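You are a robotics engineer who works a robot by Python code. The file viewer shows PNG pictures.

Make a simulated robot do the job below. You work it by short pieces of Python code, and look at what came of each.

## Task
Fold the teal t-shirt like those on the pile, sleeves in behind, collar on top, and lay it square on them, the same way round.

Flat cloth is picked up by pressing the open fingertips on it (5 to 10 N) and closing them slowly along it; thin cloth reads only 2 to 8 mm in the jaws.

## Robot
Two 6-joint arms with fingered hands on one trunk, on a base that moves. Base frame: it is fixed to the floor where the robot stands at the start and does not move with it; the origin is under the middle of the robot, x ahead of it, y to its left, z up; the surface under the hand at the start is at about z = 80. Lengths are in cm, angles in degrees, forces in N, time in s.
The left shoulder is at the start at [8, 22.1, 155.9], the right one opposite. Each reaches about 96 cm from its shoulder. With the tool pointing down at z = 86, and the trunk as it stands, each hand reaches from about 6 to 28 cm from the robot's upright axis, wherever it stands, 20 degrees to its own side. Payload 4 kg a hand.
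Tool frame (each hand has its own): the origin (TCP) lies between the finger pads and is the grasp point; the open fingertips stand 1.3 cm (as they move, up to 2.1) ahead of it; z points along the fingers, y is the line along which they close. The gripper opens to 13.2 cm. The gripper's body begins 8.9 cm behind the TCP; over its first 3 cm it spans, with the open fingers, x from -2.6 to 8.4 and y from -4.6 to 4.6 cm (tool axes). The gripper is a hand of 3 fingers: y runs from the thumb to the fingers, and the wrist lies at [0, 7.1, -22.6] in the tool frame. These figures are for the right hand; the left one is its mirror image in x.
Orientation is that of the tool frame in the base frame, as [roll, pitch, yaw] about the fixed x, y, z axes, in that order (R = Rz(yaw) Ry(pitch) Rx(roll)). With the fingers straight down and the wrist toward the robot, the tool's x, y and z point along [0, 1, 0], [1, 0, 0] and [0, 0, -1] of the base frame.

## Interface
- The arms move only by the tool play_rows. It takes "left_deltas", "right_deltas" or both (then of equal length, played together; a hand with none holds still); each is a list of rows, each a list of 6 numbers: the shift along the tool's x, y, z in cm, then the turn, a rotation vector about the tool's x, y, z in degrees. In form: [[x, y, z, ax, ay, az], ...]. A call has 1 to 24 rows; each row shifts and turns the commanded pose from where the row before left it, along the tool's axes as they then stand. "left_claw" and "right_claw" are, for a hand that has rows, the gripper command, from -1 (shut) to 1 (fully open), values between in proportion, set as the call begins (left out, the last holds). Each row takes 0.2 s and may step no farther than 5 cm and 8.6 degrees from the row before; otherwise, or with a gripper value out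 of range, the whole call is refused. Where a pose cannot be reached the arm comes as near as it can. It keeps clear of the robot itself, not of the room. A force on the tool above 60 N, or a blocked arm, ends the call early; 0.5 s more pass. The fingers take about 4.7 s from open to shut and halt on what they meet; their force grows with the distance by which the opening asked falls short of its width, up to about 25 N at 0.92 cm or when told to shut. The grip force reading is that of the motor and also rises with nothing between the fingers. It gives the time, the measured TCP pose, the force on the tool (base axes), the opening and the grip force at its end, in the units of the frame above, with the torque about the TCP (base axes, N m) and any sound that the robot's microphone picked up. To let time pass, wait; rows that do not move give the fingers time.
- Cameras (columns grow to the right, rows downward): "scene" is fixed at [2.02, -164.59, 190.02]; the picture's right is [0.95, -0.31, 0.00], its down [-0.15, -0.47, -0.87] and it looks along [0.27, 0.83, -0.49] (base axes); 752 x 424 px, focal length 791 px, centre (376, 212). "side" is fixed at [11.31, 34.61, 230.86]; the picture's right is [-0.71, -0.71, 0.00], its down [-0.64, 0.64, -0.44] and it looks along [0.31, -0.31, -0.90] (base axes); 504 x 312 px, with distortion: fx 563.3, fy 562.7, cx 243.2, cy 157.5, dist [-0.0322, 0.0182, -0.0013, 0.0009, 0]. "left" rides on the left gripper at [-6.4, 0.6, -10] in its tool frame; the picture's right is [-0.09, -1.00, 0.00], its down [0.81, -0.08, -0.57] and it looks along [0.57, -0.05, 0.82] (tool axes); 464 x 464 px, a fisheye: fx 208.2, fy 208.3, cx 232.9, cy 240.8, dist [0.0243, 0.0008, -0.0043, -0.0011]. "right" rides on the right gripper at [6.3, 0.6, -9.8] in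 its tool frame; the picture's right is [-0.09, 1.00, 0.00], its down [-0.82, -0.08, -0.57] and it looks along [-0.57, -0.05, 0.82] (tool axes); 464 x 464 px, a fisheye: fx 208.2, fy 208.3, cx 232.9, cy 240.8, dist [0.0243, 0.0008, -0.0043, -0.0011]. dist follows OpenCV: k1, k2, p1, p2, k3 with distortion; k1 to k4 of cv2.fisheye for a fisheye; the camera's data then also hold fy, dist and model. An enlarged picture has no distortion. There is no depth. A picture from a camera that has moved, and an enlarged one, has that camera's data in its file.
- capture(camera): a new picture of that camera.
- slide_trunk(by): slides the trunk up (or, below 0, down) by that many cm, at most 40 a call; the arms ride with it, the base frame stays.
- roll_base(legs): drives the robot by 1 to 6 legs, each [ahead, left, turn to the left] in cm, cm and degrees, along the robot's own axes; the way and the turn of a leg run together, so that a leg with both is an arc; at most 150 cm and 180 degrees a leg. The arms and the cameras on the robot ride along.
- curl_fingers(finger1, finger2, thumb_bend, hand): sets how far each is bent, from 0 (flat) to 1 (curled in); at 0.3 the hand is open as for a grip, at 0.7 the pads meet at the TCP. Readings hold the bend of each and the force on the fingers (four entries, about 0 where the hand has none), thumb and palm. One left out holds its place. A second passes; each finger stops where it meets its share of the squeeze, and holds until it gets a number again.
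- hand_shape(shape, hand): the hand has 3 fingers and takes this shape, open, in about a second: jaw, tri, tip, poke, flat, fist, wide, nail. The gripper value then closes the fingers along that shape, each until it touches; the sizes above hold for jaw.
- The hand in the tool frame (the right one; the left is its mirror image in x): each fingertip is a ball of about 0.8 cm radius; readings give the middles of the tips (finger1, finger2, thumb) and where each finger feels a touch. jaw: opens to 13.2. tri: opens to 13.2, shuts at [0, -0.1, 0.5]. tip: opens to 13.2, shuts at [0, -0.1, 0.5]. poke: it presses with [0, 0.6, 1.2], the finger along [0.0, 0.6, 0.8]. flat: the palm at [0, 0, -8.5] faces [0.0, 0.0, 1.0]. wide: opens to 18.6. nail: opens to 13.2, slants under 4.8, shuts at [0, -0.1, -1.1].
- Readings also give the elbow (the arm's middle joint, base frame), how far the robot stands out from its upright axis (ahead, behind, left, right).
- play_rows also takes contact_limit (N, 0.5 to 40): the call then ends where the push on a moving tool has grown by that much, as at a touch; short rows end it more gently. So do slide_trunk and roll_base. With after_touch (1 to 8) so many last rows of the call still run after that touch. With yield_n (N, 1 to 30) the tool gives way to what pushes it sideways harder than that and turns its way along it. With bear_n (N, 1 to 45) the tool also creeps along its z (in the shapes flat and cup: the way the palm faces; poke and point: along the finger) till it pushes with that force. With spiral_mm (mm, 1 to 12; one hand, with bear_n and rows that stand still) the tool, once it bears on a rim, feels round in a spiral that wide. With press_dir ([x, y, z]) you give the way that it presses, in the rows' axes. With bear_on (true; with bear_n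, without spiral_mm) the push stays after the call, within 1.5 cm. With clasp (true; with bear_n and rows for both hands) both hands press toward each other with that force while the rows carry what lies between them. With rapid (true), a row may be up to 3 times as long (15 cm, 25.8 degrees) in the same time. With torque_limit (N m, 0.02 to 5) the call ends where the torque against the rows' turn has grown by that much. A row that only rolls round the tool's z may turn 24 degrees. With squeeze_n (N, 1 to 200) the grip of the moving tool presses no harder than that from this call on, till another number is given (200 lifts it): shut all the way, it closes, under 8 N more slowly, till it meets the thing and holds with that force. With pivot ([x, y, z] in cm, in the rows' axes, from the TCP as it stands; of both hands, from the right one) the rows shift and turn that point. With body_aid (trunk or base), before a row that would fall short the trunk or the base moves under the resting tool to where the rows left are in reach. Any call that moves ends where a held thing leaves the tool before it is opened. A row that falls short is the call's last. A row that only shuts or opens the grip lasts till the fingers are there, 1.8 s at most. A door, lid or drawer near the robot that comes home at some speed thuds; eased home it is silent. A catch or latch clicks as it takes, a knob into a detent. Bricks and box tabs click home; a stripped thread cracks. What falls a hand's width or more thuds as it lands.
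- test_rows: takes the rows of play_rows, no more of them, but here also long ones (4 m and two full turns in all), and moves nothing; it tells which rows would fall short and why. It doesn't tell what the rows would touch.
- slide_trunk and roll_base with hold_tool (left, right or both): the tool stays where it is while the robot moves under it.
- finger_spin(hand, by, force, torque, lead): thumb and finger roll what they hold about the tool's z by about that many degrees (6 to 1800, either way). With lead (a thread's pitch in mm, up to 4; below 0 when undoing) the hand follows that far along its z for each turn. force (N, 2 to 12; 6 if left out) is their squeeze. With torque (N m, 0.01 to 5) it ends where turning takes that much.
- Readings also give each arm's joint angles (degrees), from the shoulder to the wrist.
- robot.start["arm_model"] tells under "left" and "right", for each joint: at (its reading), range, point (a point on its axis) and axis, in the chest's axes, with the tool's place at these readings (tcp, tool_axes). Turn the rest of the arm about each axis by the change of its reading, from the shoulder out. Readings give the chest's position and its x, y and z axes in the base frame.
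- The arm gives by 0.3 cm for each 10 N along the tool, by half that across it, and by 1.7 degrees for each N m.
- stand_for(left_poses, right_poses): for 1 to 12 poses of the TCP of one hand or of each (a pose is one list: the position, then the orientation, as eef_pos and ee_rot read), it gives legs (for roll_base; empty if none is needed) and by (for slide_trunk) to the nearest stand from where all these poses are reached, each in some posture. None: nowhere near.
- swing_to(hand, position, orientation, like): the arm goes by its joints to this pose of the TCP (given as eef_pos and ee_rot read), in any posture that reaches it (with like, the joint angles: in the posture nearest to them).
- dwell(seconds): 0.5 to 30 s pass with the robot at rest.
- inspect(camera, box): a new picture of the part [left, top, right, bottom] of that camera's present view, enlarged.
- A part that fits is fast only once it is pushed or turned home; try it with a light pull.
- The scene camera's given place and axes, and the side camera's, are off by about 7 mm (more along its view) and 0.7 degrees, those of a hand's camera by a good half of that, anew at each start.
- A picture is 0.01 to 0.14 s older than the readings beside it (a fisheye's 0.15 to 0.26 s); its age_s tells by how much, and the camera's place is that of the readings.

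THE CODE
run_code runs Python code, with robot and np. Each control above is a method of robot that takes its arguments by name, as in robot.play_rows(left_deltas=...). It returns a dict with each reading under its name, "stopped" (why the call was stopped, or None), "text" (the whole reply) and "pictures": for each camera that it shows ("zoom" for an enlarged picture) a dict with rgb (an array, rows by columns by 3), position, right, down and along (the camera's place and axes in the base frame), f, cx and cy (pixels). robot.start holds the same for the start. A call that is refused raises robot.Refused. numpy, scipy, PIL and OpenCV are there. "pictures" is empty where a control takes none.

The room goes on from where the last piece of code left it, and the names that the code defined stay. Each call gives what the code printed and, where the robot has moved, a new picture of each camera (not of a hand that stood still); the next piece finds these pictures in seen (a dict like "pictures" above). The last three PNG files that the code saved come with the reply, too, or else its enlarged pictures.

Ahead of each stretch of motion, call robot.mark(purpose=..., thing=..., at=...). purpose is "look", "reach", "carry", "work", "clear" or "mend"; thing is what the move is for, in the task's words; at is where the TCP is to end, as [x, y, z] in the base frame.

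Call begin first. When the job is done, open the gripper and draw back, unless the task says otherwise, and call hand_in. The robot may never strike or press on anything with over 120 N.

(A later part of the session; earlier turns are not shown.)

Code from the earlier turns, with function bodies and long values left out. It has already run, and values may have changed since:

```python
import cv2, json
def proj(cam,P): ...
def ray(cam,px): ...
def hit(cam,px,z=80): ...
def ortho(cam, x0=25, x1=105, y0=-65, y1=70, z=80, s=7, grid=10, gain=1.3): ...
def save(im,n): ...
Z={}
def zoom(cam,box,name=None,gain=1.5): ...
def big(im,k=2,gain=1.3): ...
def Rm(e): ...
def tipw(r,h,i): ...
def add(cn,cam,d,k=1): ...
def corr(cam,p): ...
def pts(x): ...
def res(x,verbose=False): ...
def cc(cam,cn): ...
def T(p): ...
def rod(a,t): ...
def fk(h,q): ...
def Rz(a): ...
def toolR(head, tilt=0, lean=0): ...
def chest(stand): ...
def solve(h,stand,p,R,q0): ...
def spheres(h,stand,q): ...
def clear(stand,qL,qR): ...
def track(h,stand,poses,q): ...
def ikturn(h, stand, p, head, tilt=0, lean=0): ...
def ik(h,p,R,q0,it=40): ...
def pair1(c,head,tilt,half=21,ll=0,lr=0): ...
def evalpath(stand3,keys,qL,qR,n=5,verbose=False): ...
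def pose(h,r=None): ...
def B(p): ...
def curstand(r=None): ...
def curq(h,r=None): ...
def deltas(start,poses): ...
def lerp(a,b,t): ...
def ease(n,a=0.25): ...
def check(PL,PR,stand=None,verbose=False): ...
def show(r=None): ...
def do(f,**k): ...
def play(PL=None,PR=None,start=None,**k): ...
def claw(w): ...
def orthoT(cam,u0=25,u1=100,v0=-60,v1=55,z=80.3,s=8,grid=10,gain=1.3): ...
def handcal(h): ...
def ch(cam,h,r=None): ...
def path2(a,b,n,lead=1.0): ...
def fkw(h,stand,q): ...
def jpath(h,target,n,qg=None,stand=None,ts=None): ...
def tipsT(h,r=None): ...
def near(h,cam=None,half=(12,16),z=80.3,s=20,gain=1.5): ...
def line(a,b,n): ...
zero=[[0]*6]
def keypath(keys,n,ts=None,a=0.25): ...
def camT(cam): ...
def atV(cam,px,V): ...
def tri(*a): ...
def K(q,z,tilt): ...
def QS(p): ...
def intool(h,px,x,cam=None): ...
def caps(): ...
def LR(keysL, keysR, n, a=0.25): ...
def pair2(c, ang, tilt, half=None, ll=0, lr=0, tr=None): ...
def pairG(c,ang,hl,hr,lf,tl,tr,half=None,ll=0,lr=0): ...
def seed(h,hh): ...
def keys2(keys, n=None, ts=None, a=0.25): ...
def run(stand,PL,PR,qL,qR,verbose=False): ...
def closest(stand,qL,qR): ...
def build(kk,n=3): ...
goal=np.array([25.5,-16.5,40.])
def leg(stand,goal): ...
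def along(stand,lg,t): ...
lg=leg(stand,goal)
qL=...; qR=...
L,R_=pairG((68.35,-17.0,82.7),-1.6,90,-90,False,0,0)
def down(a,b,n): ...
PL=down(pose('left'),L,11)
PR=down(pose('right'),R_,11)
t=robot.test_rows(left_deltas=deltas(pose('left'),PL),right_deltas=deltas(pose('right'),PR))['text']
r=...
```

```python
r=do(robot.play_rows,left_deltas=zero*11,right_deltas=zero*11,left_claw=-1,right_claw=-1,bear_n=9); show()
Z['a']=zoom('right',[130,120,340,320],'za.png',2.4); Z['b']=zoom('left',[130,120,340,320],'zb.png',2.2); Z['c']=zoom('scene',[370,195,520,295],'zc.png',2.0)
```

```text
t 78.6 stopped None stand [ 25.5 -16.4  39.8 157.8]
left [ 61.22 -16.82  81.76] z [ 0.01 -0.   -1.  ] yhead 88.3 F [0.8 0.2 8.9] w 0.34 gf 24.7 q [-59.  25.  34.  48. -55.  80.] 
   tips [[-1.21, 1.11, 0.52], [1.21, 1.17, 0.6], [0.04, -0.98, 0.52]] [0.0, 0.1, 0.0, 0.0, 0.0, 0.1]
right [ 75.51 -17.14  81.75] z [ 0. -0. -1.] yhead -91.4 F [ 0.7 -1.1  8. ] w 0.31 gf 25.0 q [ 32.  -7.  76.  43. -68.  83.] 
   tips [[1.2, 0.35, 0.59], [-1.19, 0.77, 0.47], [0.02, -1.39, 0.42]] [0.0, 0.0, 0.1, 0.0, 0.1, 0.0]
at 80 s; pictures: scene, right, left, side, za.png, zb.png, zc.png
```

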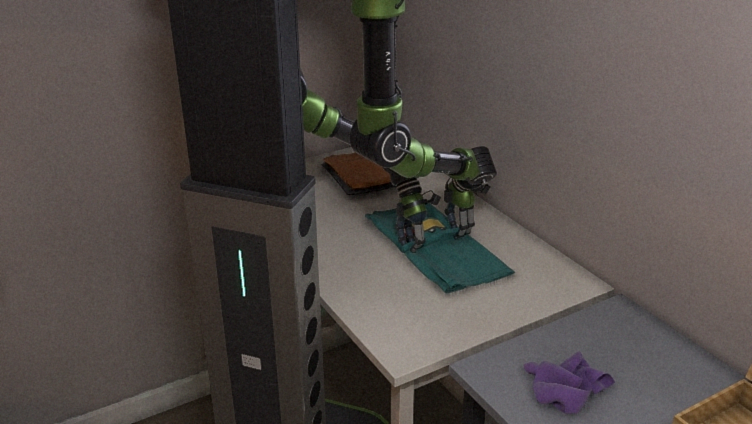

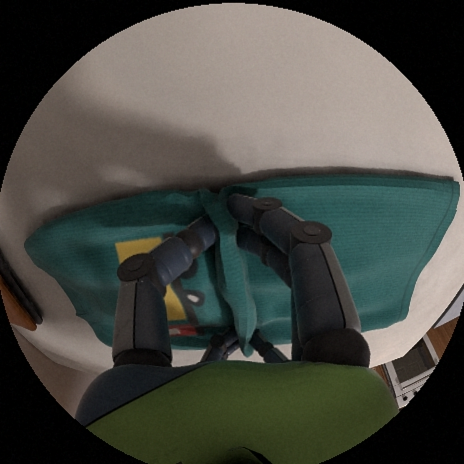

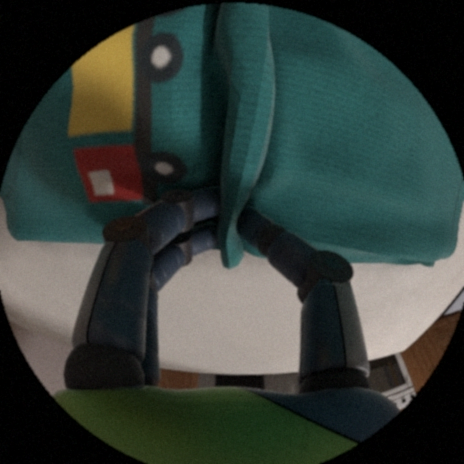

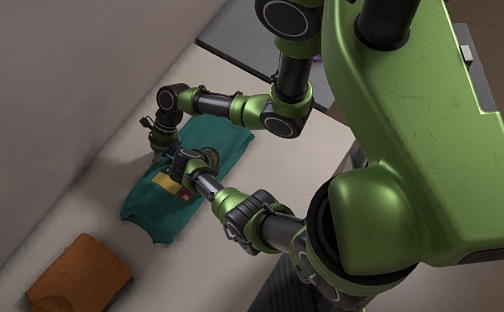

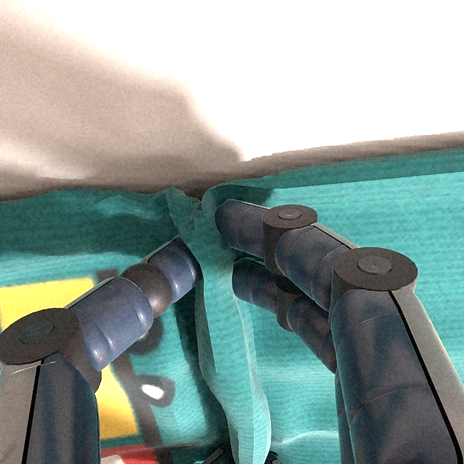

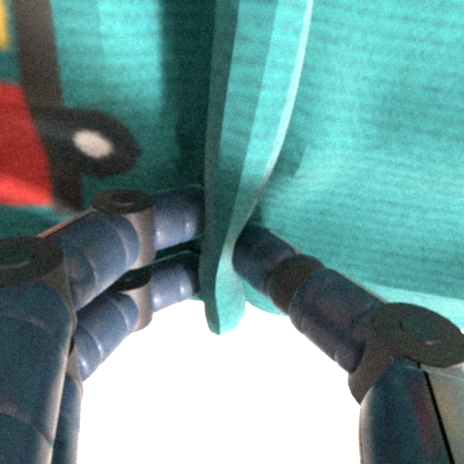

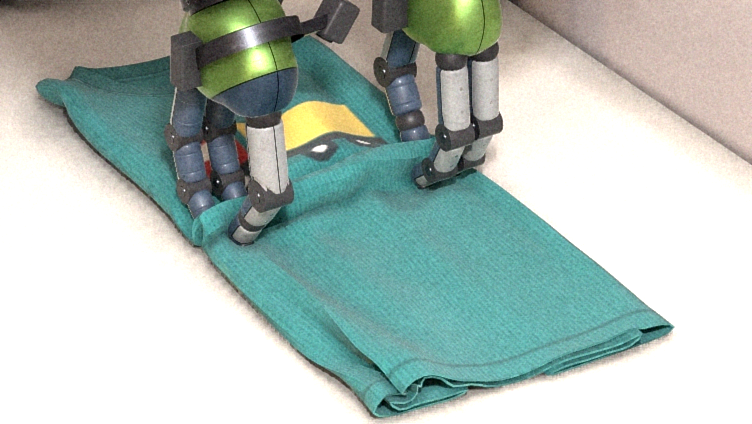

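```python
c0=(pose('left')[0]+pose('right')[0])/2
kk=[[*c0,-1.5,0,0],[68.4,-16.6,85,-1.5,1,1],[68.5,-14.5,92,-1.6,8,6],[69,-8.5,103,-1.8,28,20],[70,1,109.3,-2.3,46,32]]
PL,PR=keys2(kk,24); print(check(PL,PR))
t=robot.test_rows(left_deltas=deltas(pose('left'),PL),right_deltas=deltas(pose('right'),PR))['text']; print(t)
if t.startswith('every'):
    robot.mark(purpose='carry',thing='teal t-shirt, folded in half, to the pile',at=B([64.5,17.1,85.7]))
    r=play(PL,PR); show()
    Z['c']=zoom('scene',[330,90,520,260],'zc.png',2.0)
    Z['d']=zoom('side',[40,130,240,290],'za.png',1.8)
```

```text
margin 5 self 0.9 wall 8.5 table 15.3 err 0.0
every row is in reach
left fingertips at the last pose, as now bent (base frame): [[62.1, 15.8, 109.3], [59.7, 15.5, 109.4], [61.1, 14.2, 108.0]]
right fingertips at the last pose, as now bent (base frame): [[76.5, 17.0, 108.3], [74.2, 16.3, 108.2], [75.1, 18.2, 109.4]]
t 86.5 stopped None stand [ 25.5 -16.4  39.8 157.8]
left [ 62.84   1.39 108.91] z [ 0.02  0.72 -0.69] yhead 87.5 F [-1.4 -1.4 -1.5] w 0.31 gf 24.7 q [ -59.   16.   92.   -6. -110.  105.] 
   tips [[-1.19, 1.31, 0.63], [1.16, 1.48, 0.68], [0.1, -0.57, 0.34]] [0.0, 0.1, 0.0, 0.0, 0.1, 0.0]
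right [ 77.19   0.64 109.02] z [ 0.02  0.53 -0.85] yhead -92.2 F [0.  0.5 0.5] w 0.28 gf 24.8 q [ 20.  -8. 112.  66. -74. 110.] 
   tips [[1.23, 0.27, 0.57], [-1.18, 0.64, 0.47], [0.02, -1.39, 0.42]] [0.0, 0.1, 0.0, 0.0, 0.1, 0.1]
at 87 s; pictures: scene, right, left, side, zc.png, za.png
```

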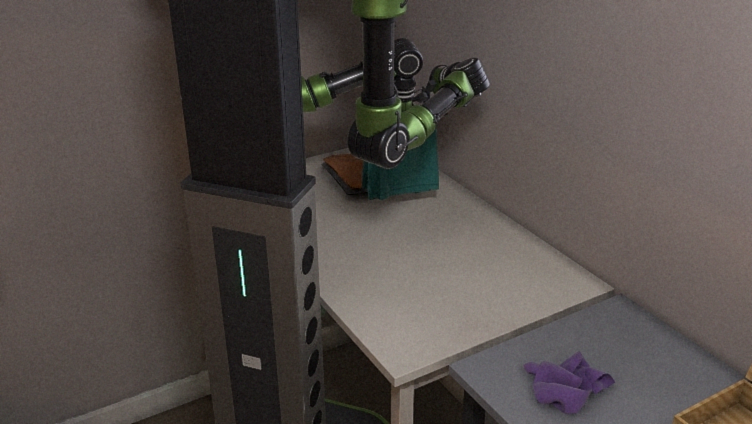

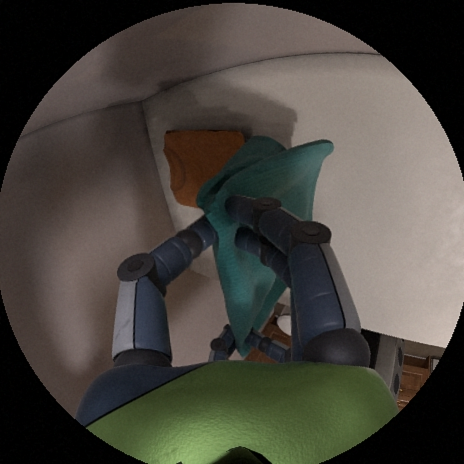

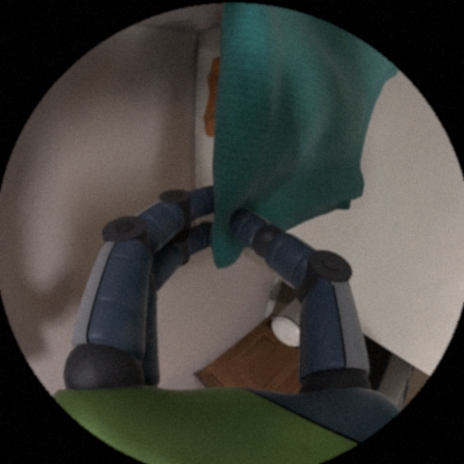

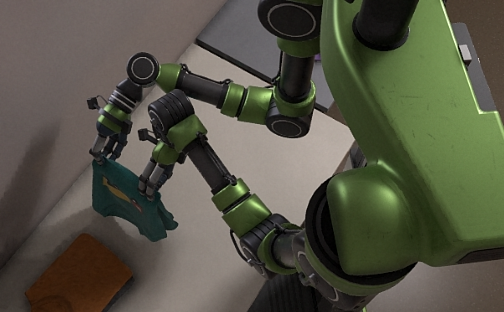

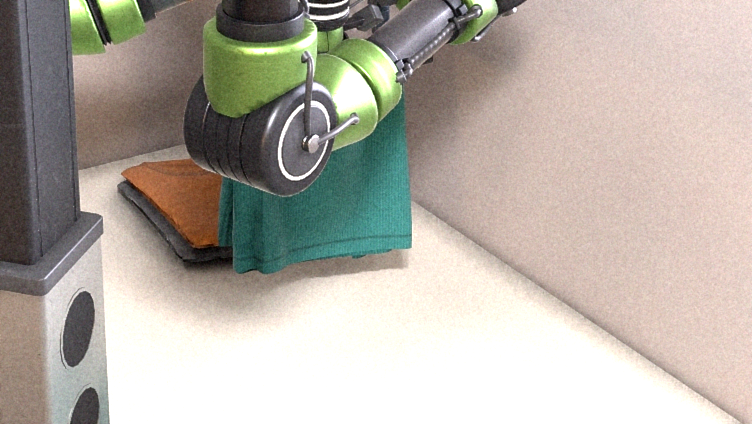

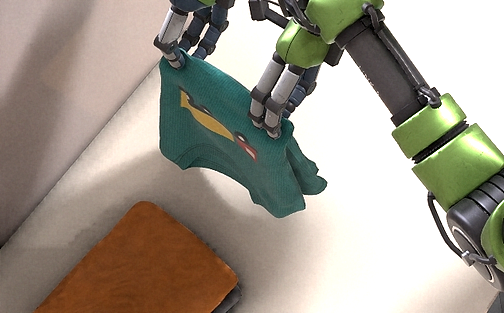

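```python
cs=camT(cc(Z['c'],'scene')); cd=camT(cc(Z['d'],'side')); cr=camT(ch(seen['right'],'right')); cl=camT(ch(seen['left'],'left'))
print('hem far',tri((cs,(411,249)),(cr,(332,147))))
print('hem near',tri((cs,(236,272)),(cd,(322,191))),tri((cs,(236,272)),(cl,(349,208))))
for n,px in dict(farpeak=(183,170),nearpeak=(279,218),nearsh=(304,207),farsh=(162,150),x=(255,204)).items(): print(n,[hit(cd,px,z).round(1) for z in (85,87)])
Z['e']=zoom('right',[190,110,350,240],'zb.png',2.4)
Z['f']=zoom('side',[80,150,190,250],'za.png',2.0)
Z['g']=zoom('scene',[345,140,455,210],'zc.png',2.2)
```

```text
hem far (array([78.86, -2.22, 86.78]), [0.39, 0.39])
hem near (array([58.83,  1.12, 87.9 ]), [0.01, 0.01]) (array([58.7 ,  0.22, 88.21]), [0.35, 0.35])
farpeak [array([77.8,  8.7, 85. ]), array([77.,  9., 87.])]
nearpeak [array([62.3,  6.9, 85. ]), array([61.7,  7.2, 87. ])]
nearsh [array([60.4,  3.7, 85. ]), array([59.8,  4.1, 87. ])]
farsh [array([82.2,  8. , 85. ]), array([81.3,  8.3, 87. ])]
x [array([66.3,  7.1, 85. ]), array([65.6,  7.4, 87. ])]
at 87 s; pictures: zb.png, za.png, zc.png
```

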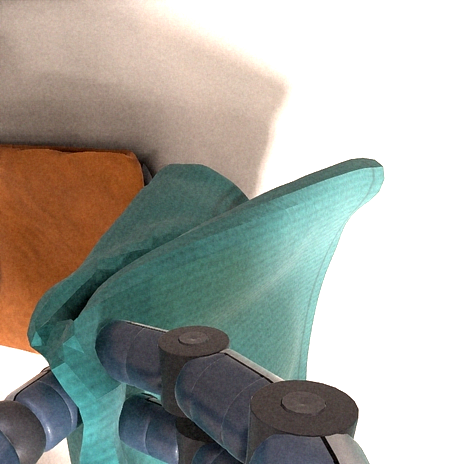

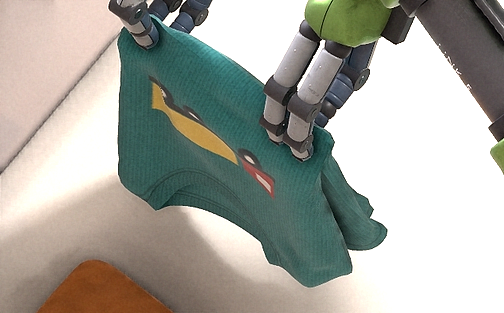

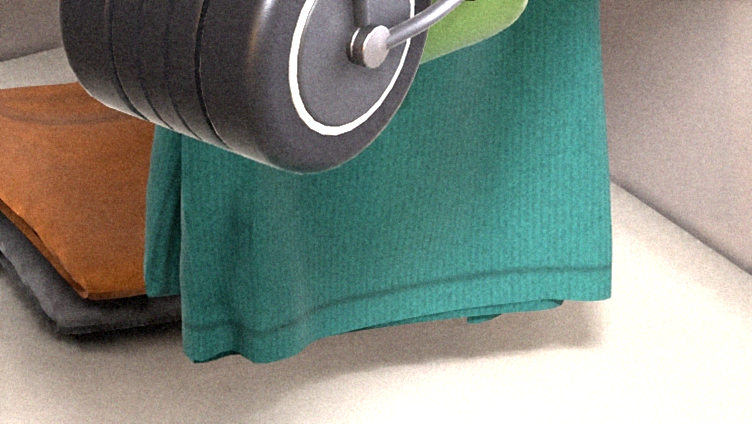

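```python
c0=(pose('left')[0]+pose('right')[0])/2
kk=[[*c0,-2.3,46,32],[71.3,16,109.8,-2.9,52,36],[72.6,32,109.3,-3.4,52,38],[73.1,39.5,107.6,-3.5,50,38]]
PL,PR=keys2(kk,22,a=0.35); print(check(PL,PR))
t=robot.test_rows(left_deltas=deltas(pose('left'),PL),right_deltas=deltas(pose('right'),PR))['text']; print(t)
if t.startswith('every'):
    r=play(PL,PR); show()
    Z['c']=zoom('scene',[300,70,450,210],'zc.png',2.2)
    Z['d']=zoom('side',[0,190,160,312],'za.png',2.0)
```

```text
margin 5 self 1.1 wall 5.6 table 30.0 err 0.0
every row is in reach
left fingertips at the last pose, as now bent (base frame): [[57.1, 54.4, 108.1], [54.7, 54.1, 108.3], [56.2, 52.7, 106.9]]
right fingertips at the last pose, as now bent (base frame): [[71.6, 55.3, 107.2], [69.2, 54.7, 107.0], [70.2, 56.4, 108.3]]
t 92.7 stopped None stand [ 25.5 -16.4  39.8 157.8]
left [ 66.    39.92 107.49] z [ 0.05  0.76 -0.64] yhead 87.0 F [-1.6 -1.5 -1.4] w 0.31 gf 24.8 q [-16.  22.  79.  -9. -96.  61.] 
   tips [[-1.21, 1.42, 0.72], [1.16, 1.48, 0.68], [0.1, -0.57, 0.34]] [0.0, 0.0, 0.0, 0.0, 0.0, 0.0]
right [ 80.37  39.05 107.72] z [ 0.04  0.61 -0.79] yhead -94.0 F [0.  0.7 0.6] w 0.28 gf 24.5 q [-15.  35.  48.  79. -31.  96.] 
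   tips [[1.23, 0.27, 0.57], [-1.18, 0.64, 0.47], [0.02, -1.39, 0.42]] [0.0, 0.1, 0.0, 0.0, 0.0, 0.1]
at 93 s; pictures: scene, right, left, side, zc.png, za.png
```

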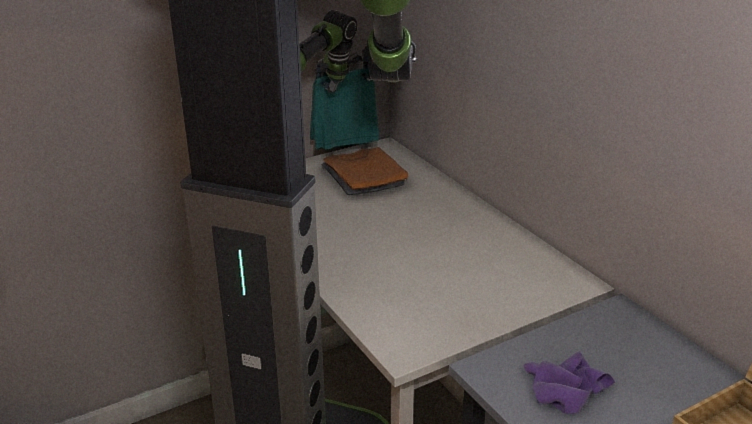

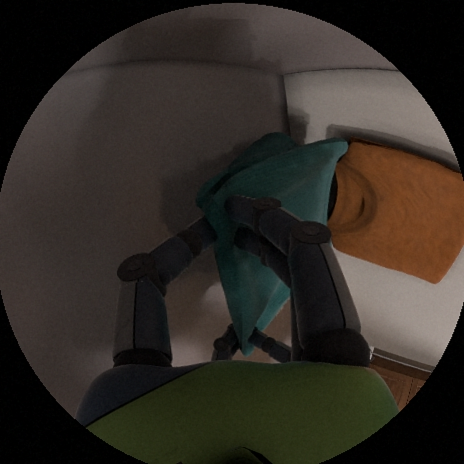

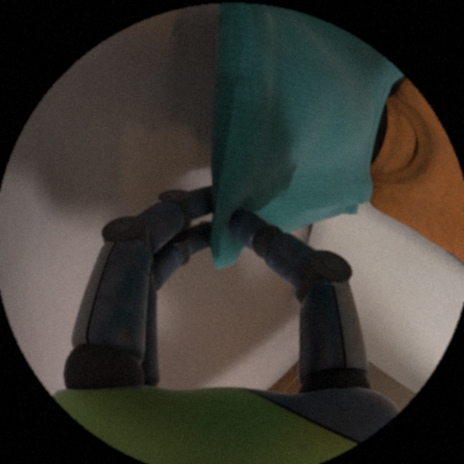

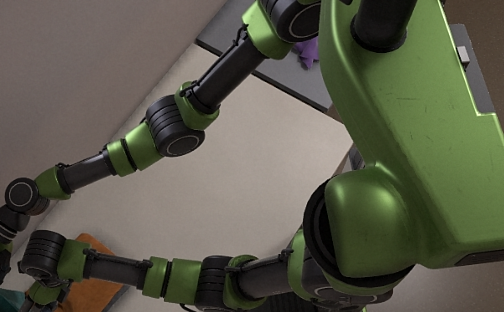

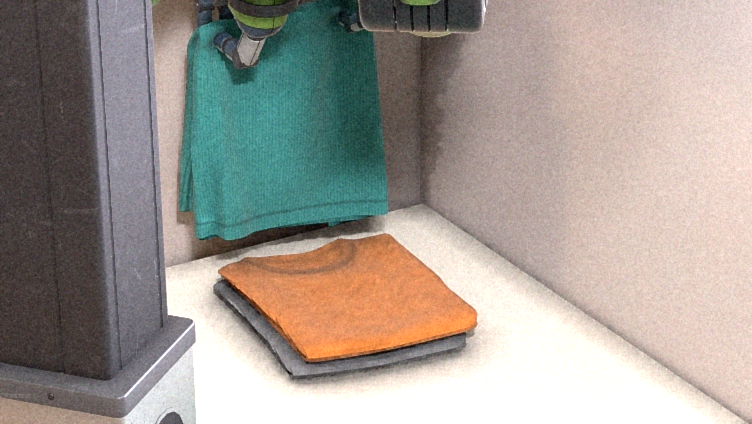

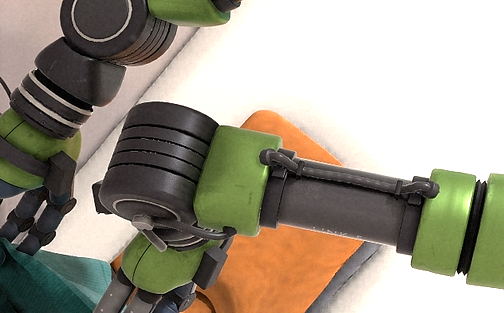

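```python
Z['g']=zoom('scene',[305,115,400,175],'zc.png',2.2)
Z['e']=zoom('right',[260,100,420,260],'za.png',2.6)
Z['f']=zoom('left',[280,50,450,260],'zb.png',2.6)
cs=camT(cc(Z['c'],'scene')); cr=camT(ch(seen['right'],'right')); cl=camT(ch(seen['left'],'left'))
print('hem far',tri((cs,(388,214)),(cr,(347,146))))
print('hem near',tri((cs,(200,239)),(cl,(356,210))))
print('pile FC',tri((cs,(389,234)),(cr,(349,141))))
print('pile NF',hit(cr,(440,283),83.1))
```

```text
hem far (array([82.29, 36.33, 85.85]), [0.29, 0.29])
hem near (array([62.38, 39.08, 86.59]), [0.25, 0.25])
pile FC (array([82.61, 36.51, 83.37]), [0.19, 0.19])
pile NF [62.21970301 15.95849269 83.1       ]
at 93 s; pictures: zc.png, za.png, zb.png
```

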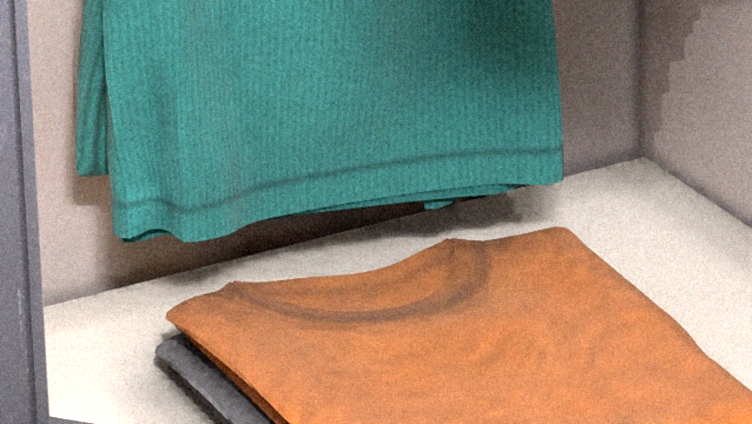

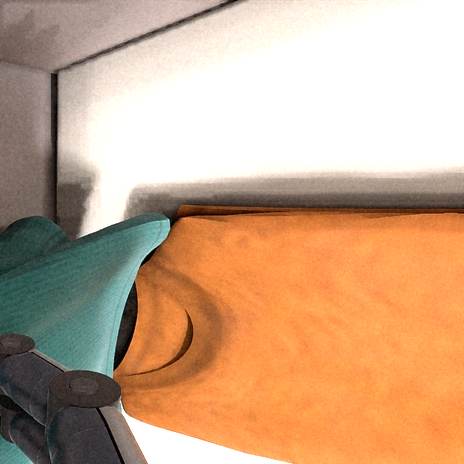

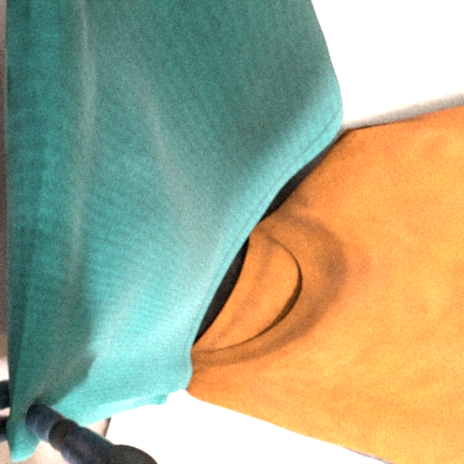

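```python
c0=(pose('left')[0]+pose('right')[0])/2
def UL(V): return 71.75+(V-17.5)*np.tan(np.radians(3.5))+0.25
kk=[[*c0,-3.5,50,38]]+[[UL(V),V,z,-3.5,49,38] for V,z in [(40.5,106.0),(40.3,104.9),(38.9,104.1),(36.4,103.2),(33.5,101.7),(30.5,99.3)]]
PL,PR=keys2(kk,14); print(check(PL,PR))
r=play(PL,PR); show()
Z['g']=zoom('scene',[305,105,425,195],'zc.png',2.2)
Z['e']=zoom('right',[220,80,440,300],'za.png',2.6)
Z['f']=zoom('left',[230,30,464,290],'zb.png',2.6)
```

```text
margin 19 self 1.0 wall 4.9 table 23.2 err 0.0
t 96.2 stopped None stand [ 25.5 -16.4  39.8 157.8]
left [65.53 30.91 99.33] z [ 0.05  0.75 -0.66] yhead 86.3 F [-1.7 -1.2 -0.8] w 0.31 gf 25.3 q [-24.  17.  74.  -8. -88.  71.] 
   tips [[-1.21, 1.42, 0.72], [1.16, 1.48, 0.68], [0.1, -0.57, 0.34]] [0.0, 0.1, 0.0, 0.1, 0.0, 0.0]
right [80.06 30.05 99.34] z [ 0.04  0.62 -0.79] yhead -93.0 F [-0.2  1.   0.8] w 0.28 gf 25.1 q [-10.  24.  52.  90. -36.  81.] 
   tips [[1.23, 0.27, 0.57], [-1.18, 0.64, 0.47], [0.02, -1.39, 0.42]] [0.0, 0.1, 0.0, 0.0, 0.1, 0.0]
at 98 s; pictures: scene, right, left, side, zc.png, za.png, zb.png
```

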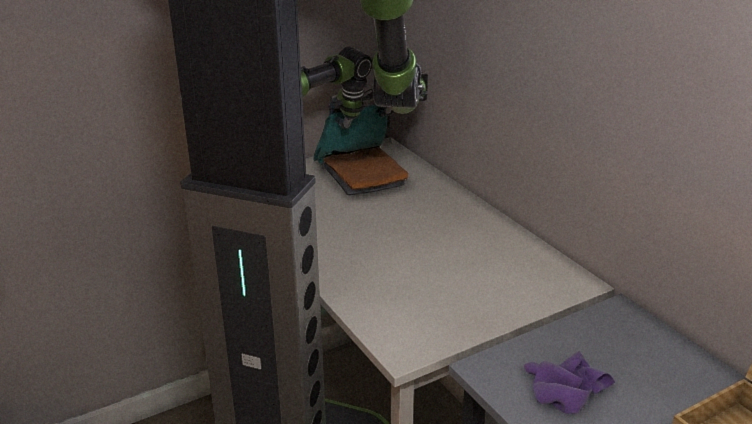

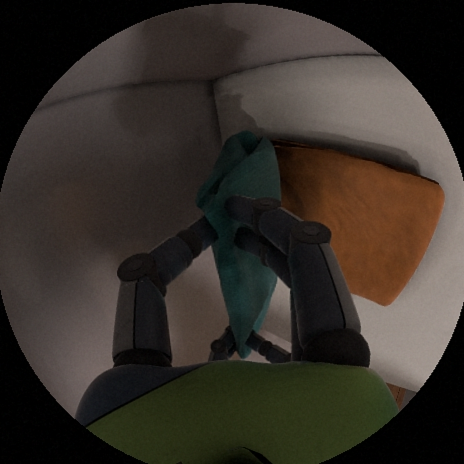

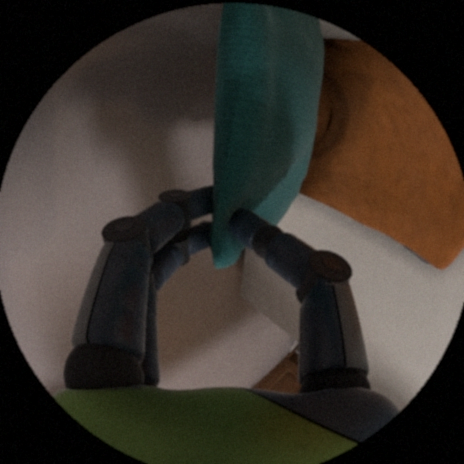

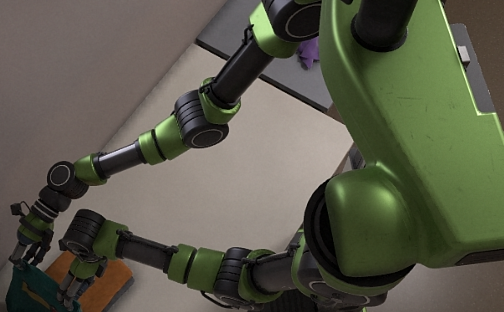

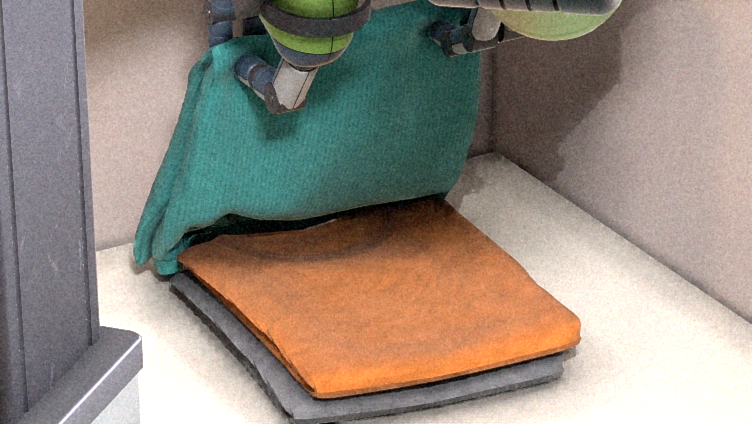

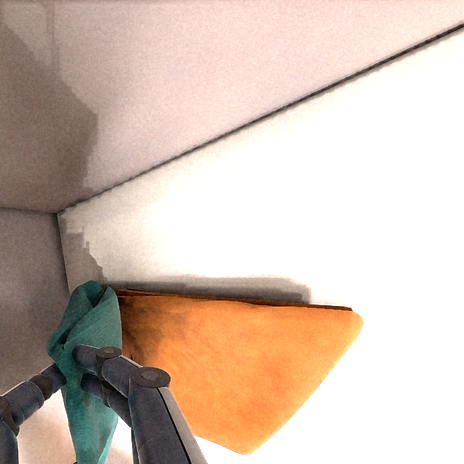

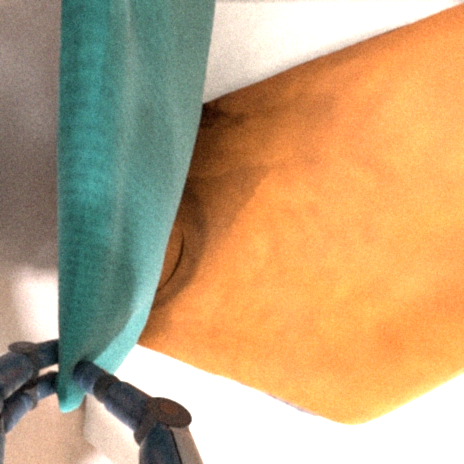

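```python
c0=(pose('left')[0]+pose('right')[0])/2
kk=[[*c0,-3.5,49,38]]+[[UL(V),V,z,-3.5,47,38] for V,z in [(24.3,93.6),(19.6,89.1),(17.4,86.9)]]
PL,PR=keys2(kk,20); print(check(PL,PR))
r=play(PL,PR); show()
Z['g']=zoom('scene',[305,120,435,205],'zc.png',2.2)
Z['d']=zoom('side',[0,200,160,312],'za.png',2.0)
```

```text
margin 28 self 1.0 wall 5.9 table 10.8 err 0.0
t 105.2 stopped None stand [ 25.5 -16.4  39.8 157.8]
left [64.7  17.92 86.87] z [ 0.05  0.73 -0.68] yhead 86.5 F [-1.5 -0.6 -0.9] w 0.31 gf 25.2 q [-39.  19.  49.  -8. -68.  89.] 
   tips [[-1.21, 1.42, 0.72], [1.16, 1.48, 0.68], [0.1, -0.57, 0.34]] [0.1, 0.0, 0.0, 0.1, 0.0, 0.0]
right [79.06 17.07 86.83] z [ 0.03  0.61 -0.79] yhead -94.1 F [-0.   1.2  1.7] w 0.28 gf 25.3 q [  1.  19.  35. 107. -49.  53.] 
   tips [[1.23, 0.27, 0.57], [-1.18, 0.64, 0.47], [0.02, -1.39, 0.42]] [0.0, 0.0, 0.1, 0.1, 0.1, 0.1]
at 106 s; pictures: scene, right, left, side, zc.png, za.png
```

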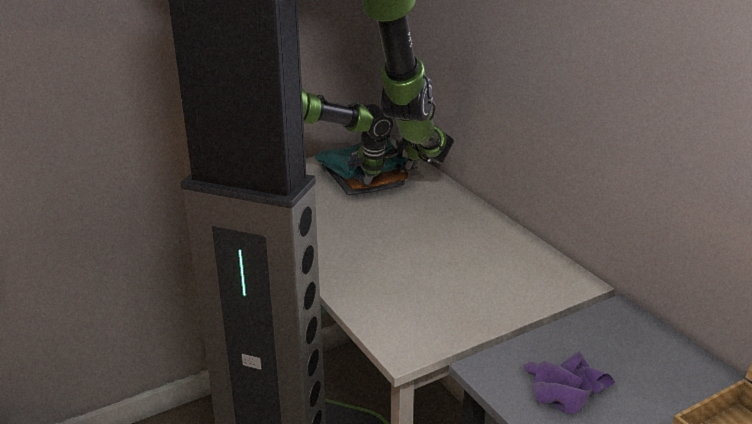

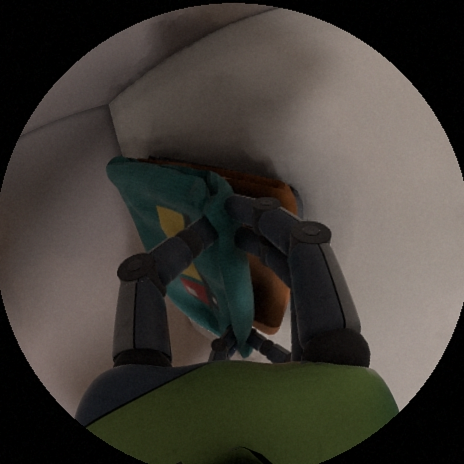

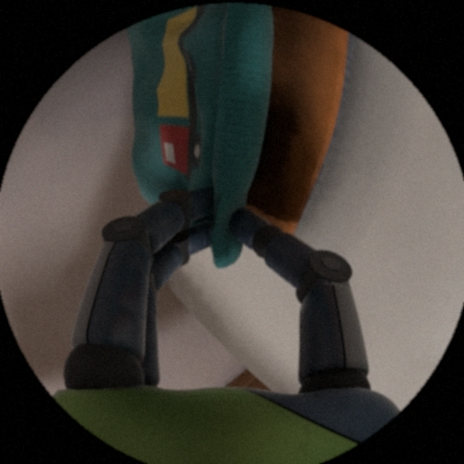

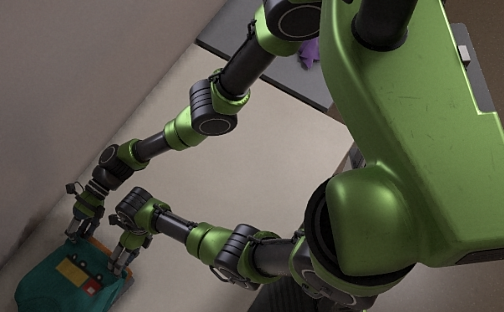

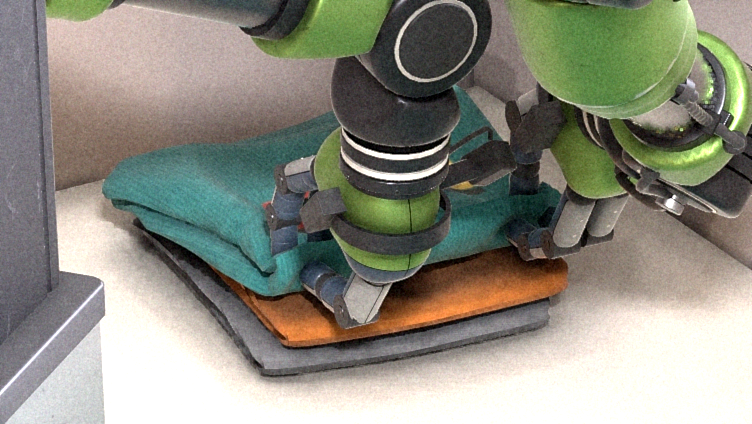

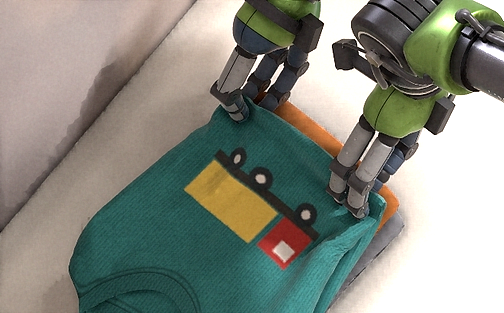

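```python
ORANGE=np.array([[82.6,36.4],[81.1,15.5],[79.5,14.4],[71.6,14.9],[63.5,16.1],[62.1,17.0],[63.5,38.2],[67.7,39.5],[72.6,37.9],[78.2,38.8]])
def over(cam,z,name,gain=1.9):
    u0,u1,v0,v1,s=55,90,6,48,20
    im=orthoT(cam,u0,u1,v0,v1,z,s,5,gain)
    cv2.polylines(im,[np.array([[(v1-v)*s,(u1-u)*s] for u,v in ORANGE],np.int32)],True,(255,255,0),1)
    save(im,name)
over(cc(Z['d'],'side'),86,'za.png'); over(cc(Z['g'],'scene'),85.5,'zb.png')
cs=camT(cc(Z['g'],'scene')); cd=camT(cc(Z['d'],'side')); cr=camT(ch(seen['right'],'right')); cl=camT(ch(seen['left'],'left'))
print('near corner',[hit(cs,(104,190),z).round(1) for z in (83,84,85,86)])
print('far sh',tri((cr,(108,163)),(cd,(71,266))))
print('cab',tri((cl,(169,153)),(cd,(283,251))))
Z['e']=zoom('right',[90,130,310,350],'zc.png',3.0)
```

```text
near corner [array([62.2, 40.6, 83. ]), array([61.3, 38.7, 84. ]), array([60.4, 36.8, 85. ]), array([59.5, 34.9, 86. ])]
far sh (array([83.47, 38.03, 85.76]), [0.24, 0.24])
cab (array([67.52, 26.23, 86.55]), [0.04, 0.04])
at 107 s; pictures: za.png, zb.png, zc.png
```

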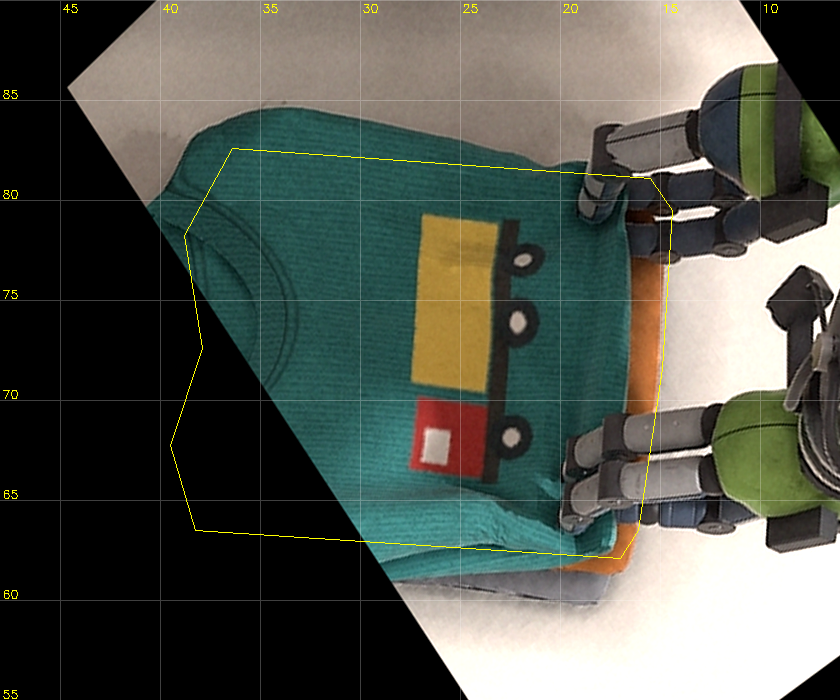

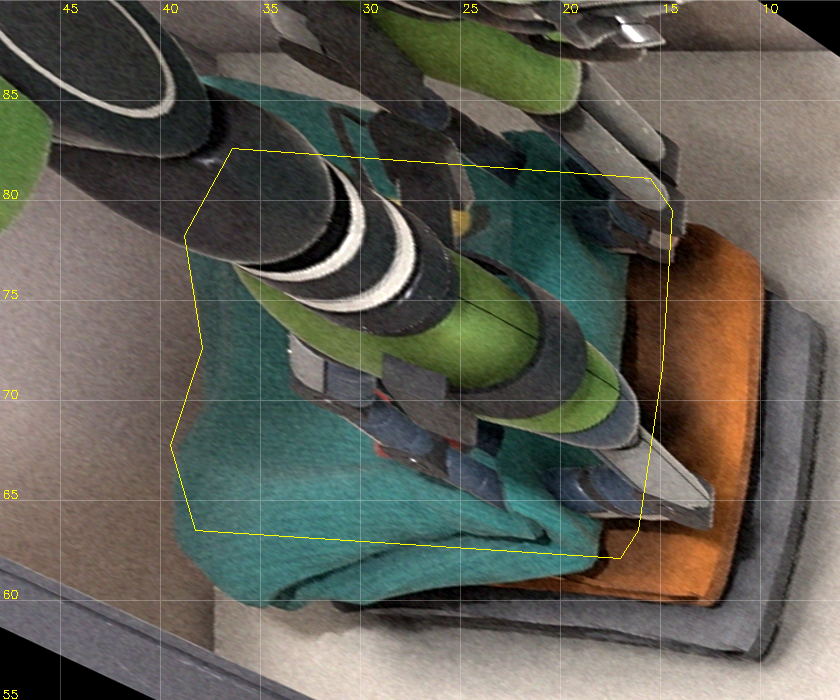

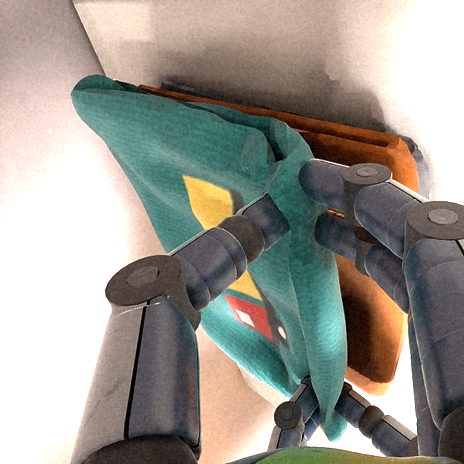

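```python
Z['g2']=zoom('scene',[308,140,378,190],'zc.png',2.6)
Z['f']=zoom('left',[110,100,280,280],'zb.png',3.0)
Z['e2']=zoom('right',[140,250,290,370],'za.png',3.2)
```

```text
at 107 s; pictures: zc.png, zb.png, za.png
```

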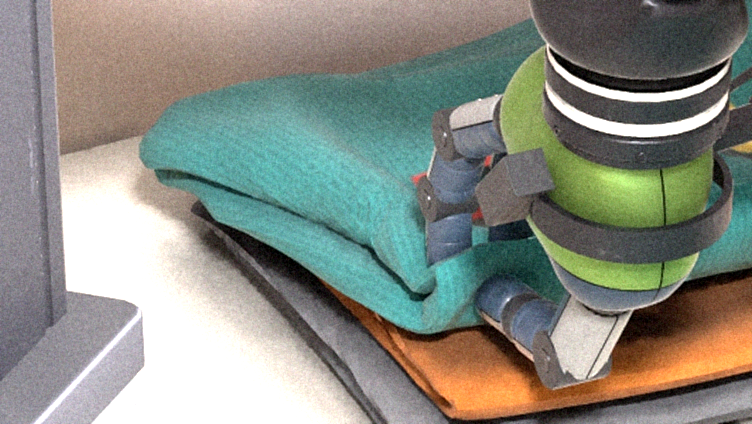

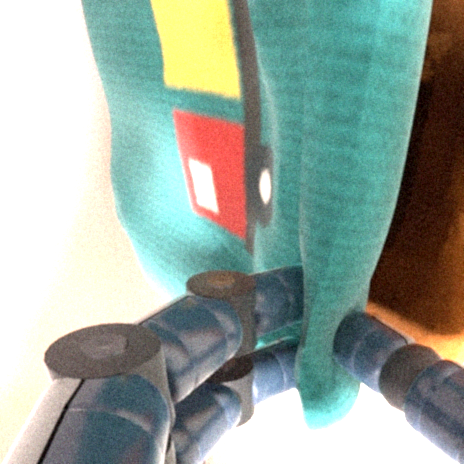

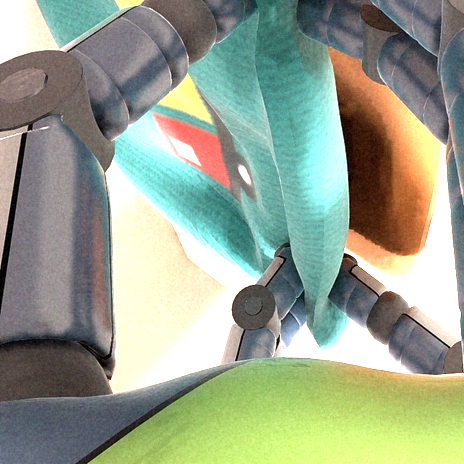

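```python
a=pose('left'); b=pose('right'); d=np.array([-0.35,-1.5,-0.8])
r=play(line(a,(a[0]+d,a[1]),6),line(b,(b[0]+d,b[1]),6)); show()
robot.mark(purpose='clear',thing='teal t-shirt',at=B(pose('left')[0]+np.array([0,-5,7])))
ys=[0.1,0.25,0.3,0.3,0.3,0.15,0,0,0.2,0.3,0.3,0.2]; zs=[0,0,0,0,-0.1,-0.5,-0.9,-1.3,-1.6,-1.6,-1.3,-0.7]
r=do(robot.play_rows,left_deltas=[[0,y,z,0,0,0] for y,z in zip(ys,zs)],right_deltas=[[0,-y,z,0,0,0] for y,z in zip(ys,zs)],left_claw=claw(3.3),right_claw=claw(3.3)); show()
Z['g']=zoom('scene',[305,120,435,205],'zc.png',2.2)
Z['d']=zoom('side',[0,200,160,312],'za.png',2.0)
over(cc(Z['d'],'side'),85.5,'zb.png')
```

```text
t 108.4 stopped None stand [ 25.5 -16.4  39.8 157.8]
left [64.37 16.46 86.01] z [ 0.05  0.73 -0.68] yhead 86.6 F [-1.8 -0.  -0.7] w 0.31 gf 24.8 q [-41.  20.  47.  -8. -66.  91.] 
   tips [[-1.21, 1.42, 0.72], [1.16, 1.48, 0.68], [0.1, -0.57, 0.34]] [0.1, 0.1, 0.1, 0.0, 0.1, 0.0]
right [78.73 15.56 86.02] z [ 0.03  0.61 -0.79] yhead -94.1 F [0.4 2.1 1.8] w 0.28 gf 25.1 q [  2.  18.  35. 107. -50.  52.] 
   tips [[1.23, 0.27, 0.57], [-1.18, 0.64, 0.47], [0.02, -1.39, 0.42]] [0.0, 0.0, 0.1, 0.1, 0.0, 0.1]
t 111.5 stopped None stand [ 25.5 -16.4  39.8 157.8]
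left [64.1  12.15 93.2 ] z [ 0.05  0.73 -0.68] yhead 86.5 F [-2.  -1.3 -1.2] w 3.33 gf 0.0 q [-46.  14.  68.  -7. -82.  94.] 
   tips [[-1.2, 2.48, 0.48], [1.22, 2.46, 0.49], [-0.01, -2.64, 0.44]] [0.0, 0.0, 0.0, 0.0, 0.0, 0.1]
right [78.57 12.48 93.83] z [ 0.03  0.61 -0.79] yhead -94.1 F [-0.1  0.7  0.5] w 3.47 gf 0.1 q [  6.   4.  70.  88. -51.  79.] 
   tips [[1.2, 2.52, 0.52], [-1.21, 2.51, 0.52], [0.05, -2.57, 0.44]] [0.0, 0.0, 0.0, 0.0, 0.0, 0.1]
at 112 s; pictures: scene, right, left, side, zc.png, za.png, zb.png
```

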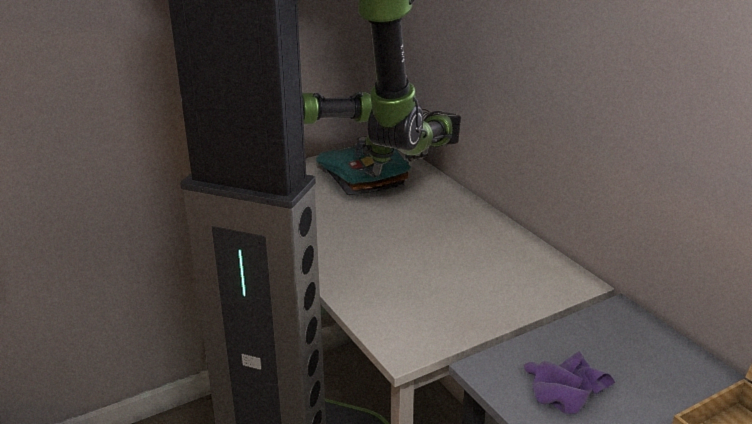

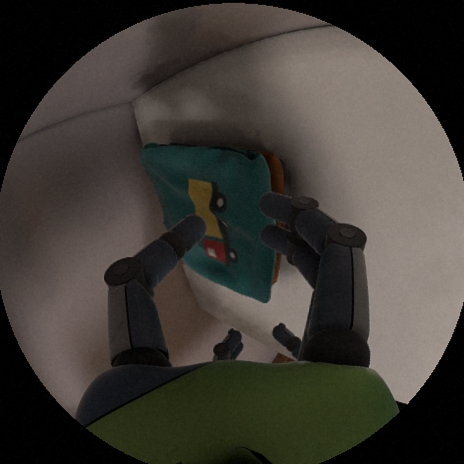

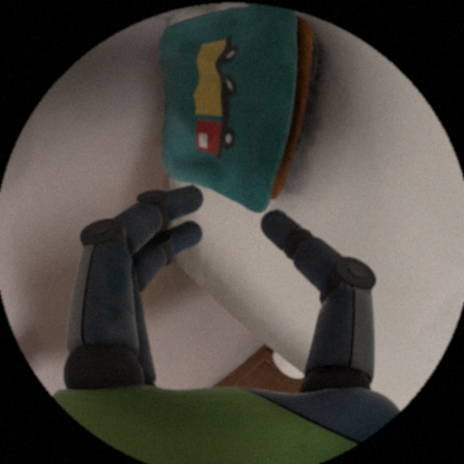

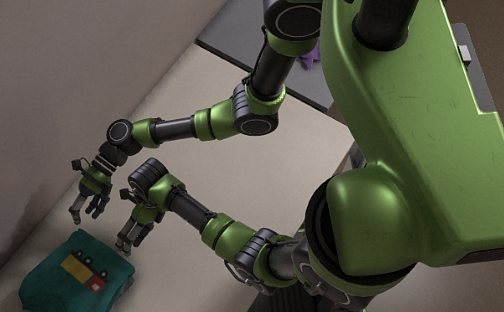

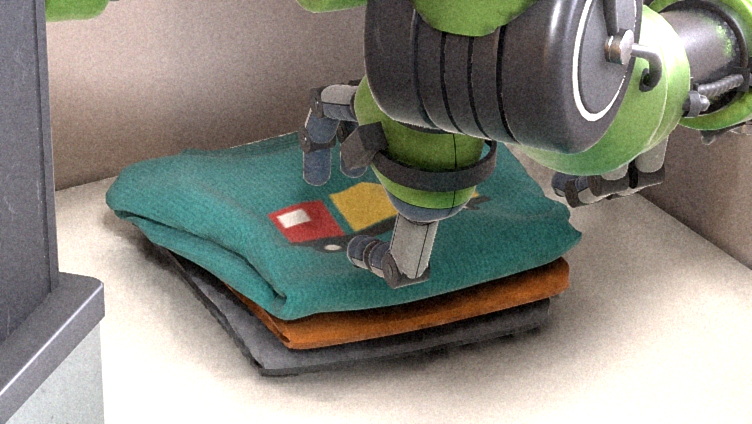

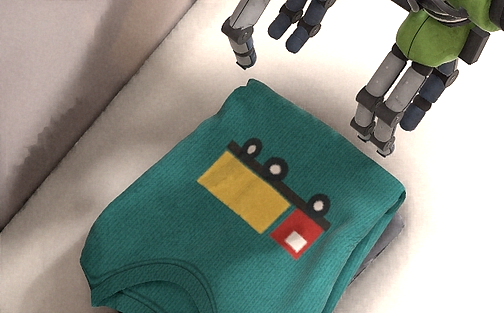

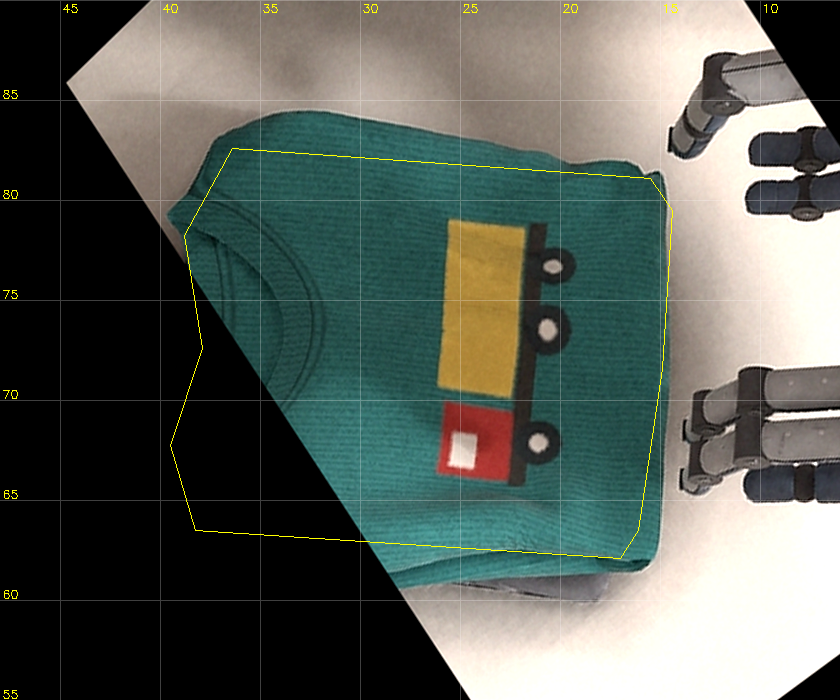

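```python
Z['e']=zoom('right',[130,130,310,310],'za.png',3.0)
Z['f']=zoom('left',[140,0,340,220],'zb.png',2.8)
Z['g2']=zoom('scene',[308,140,388,198],'zc.png',2.6)
```

```text
at 112 s; pictures: za.png, zb.png, zc.png
```

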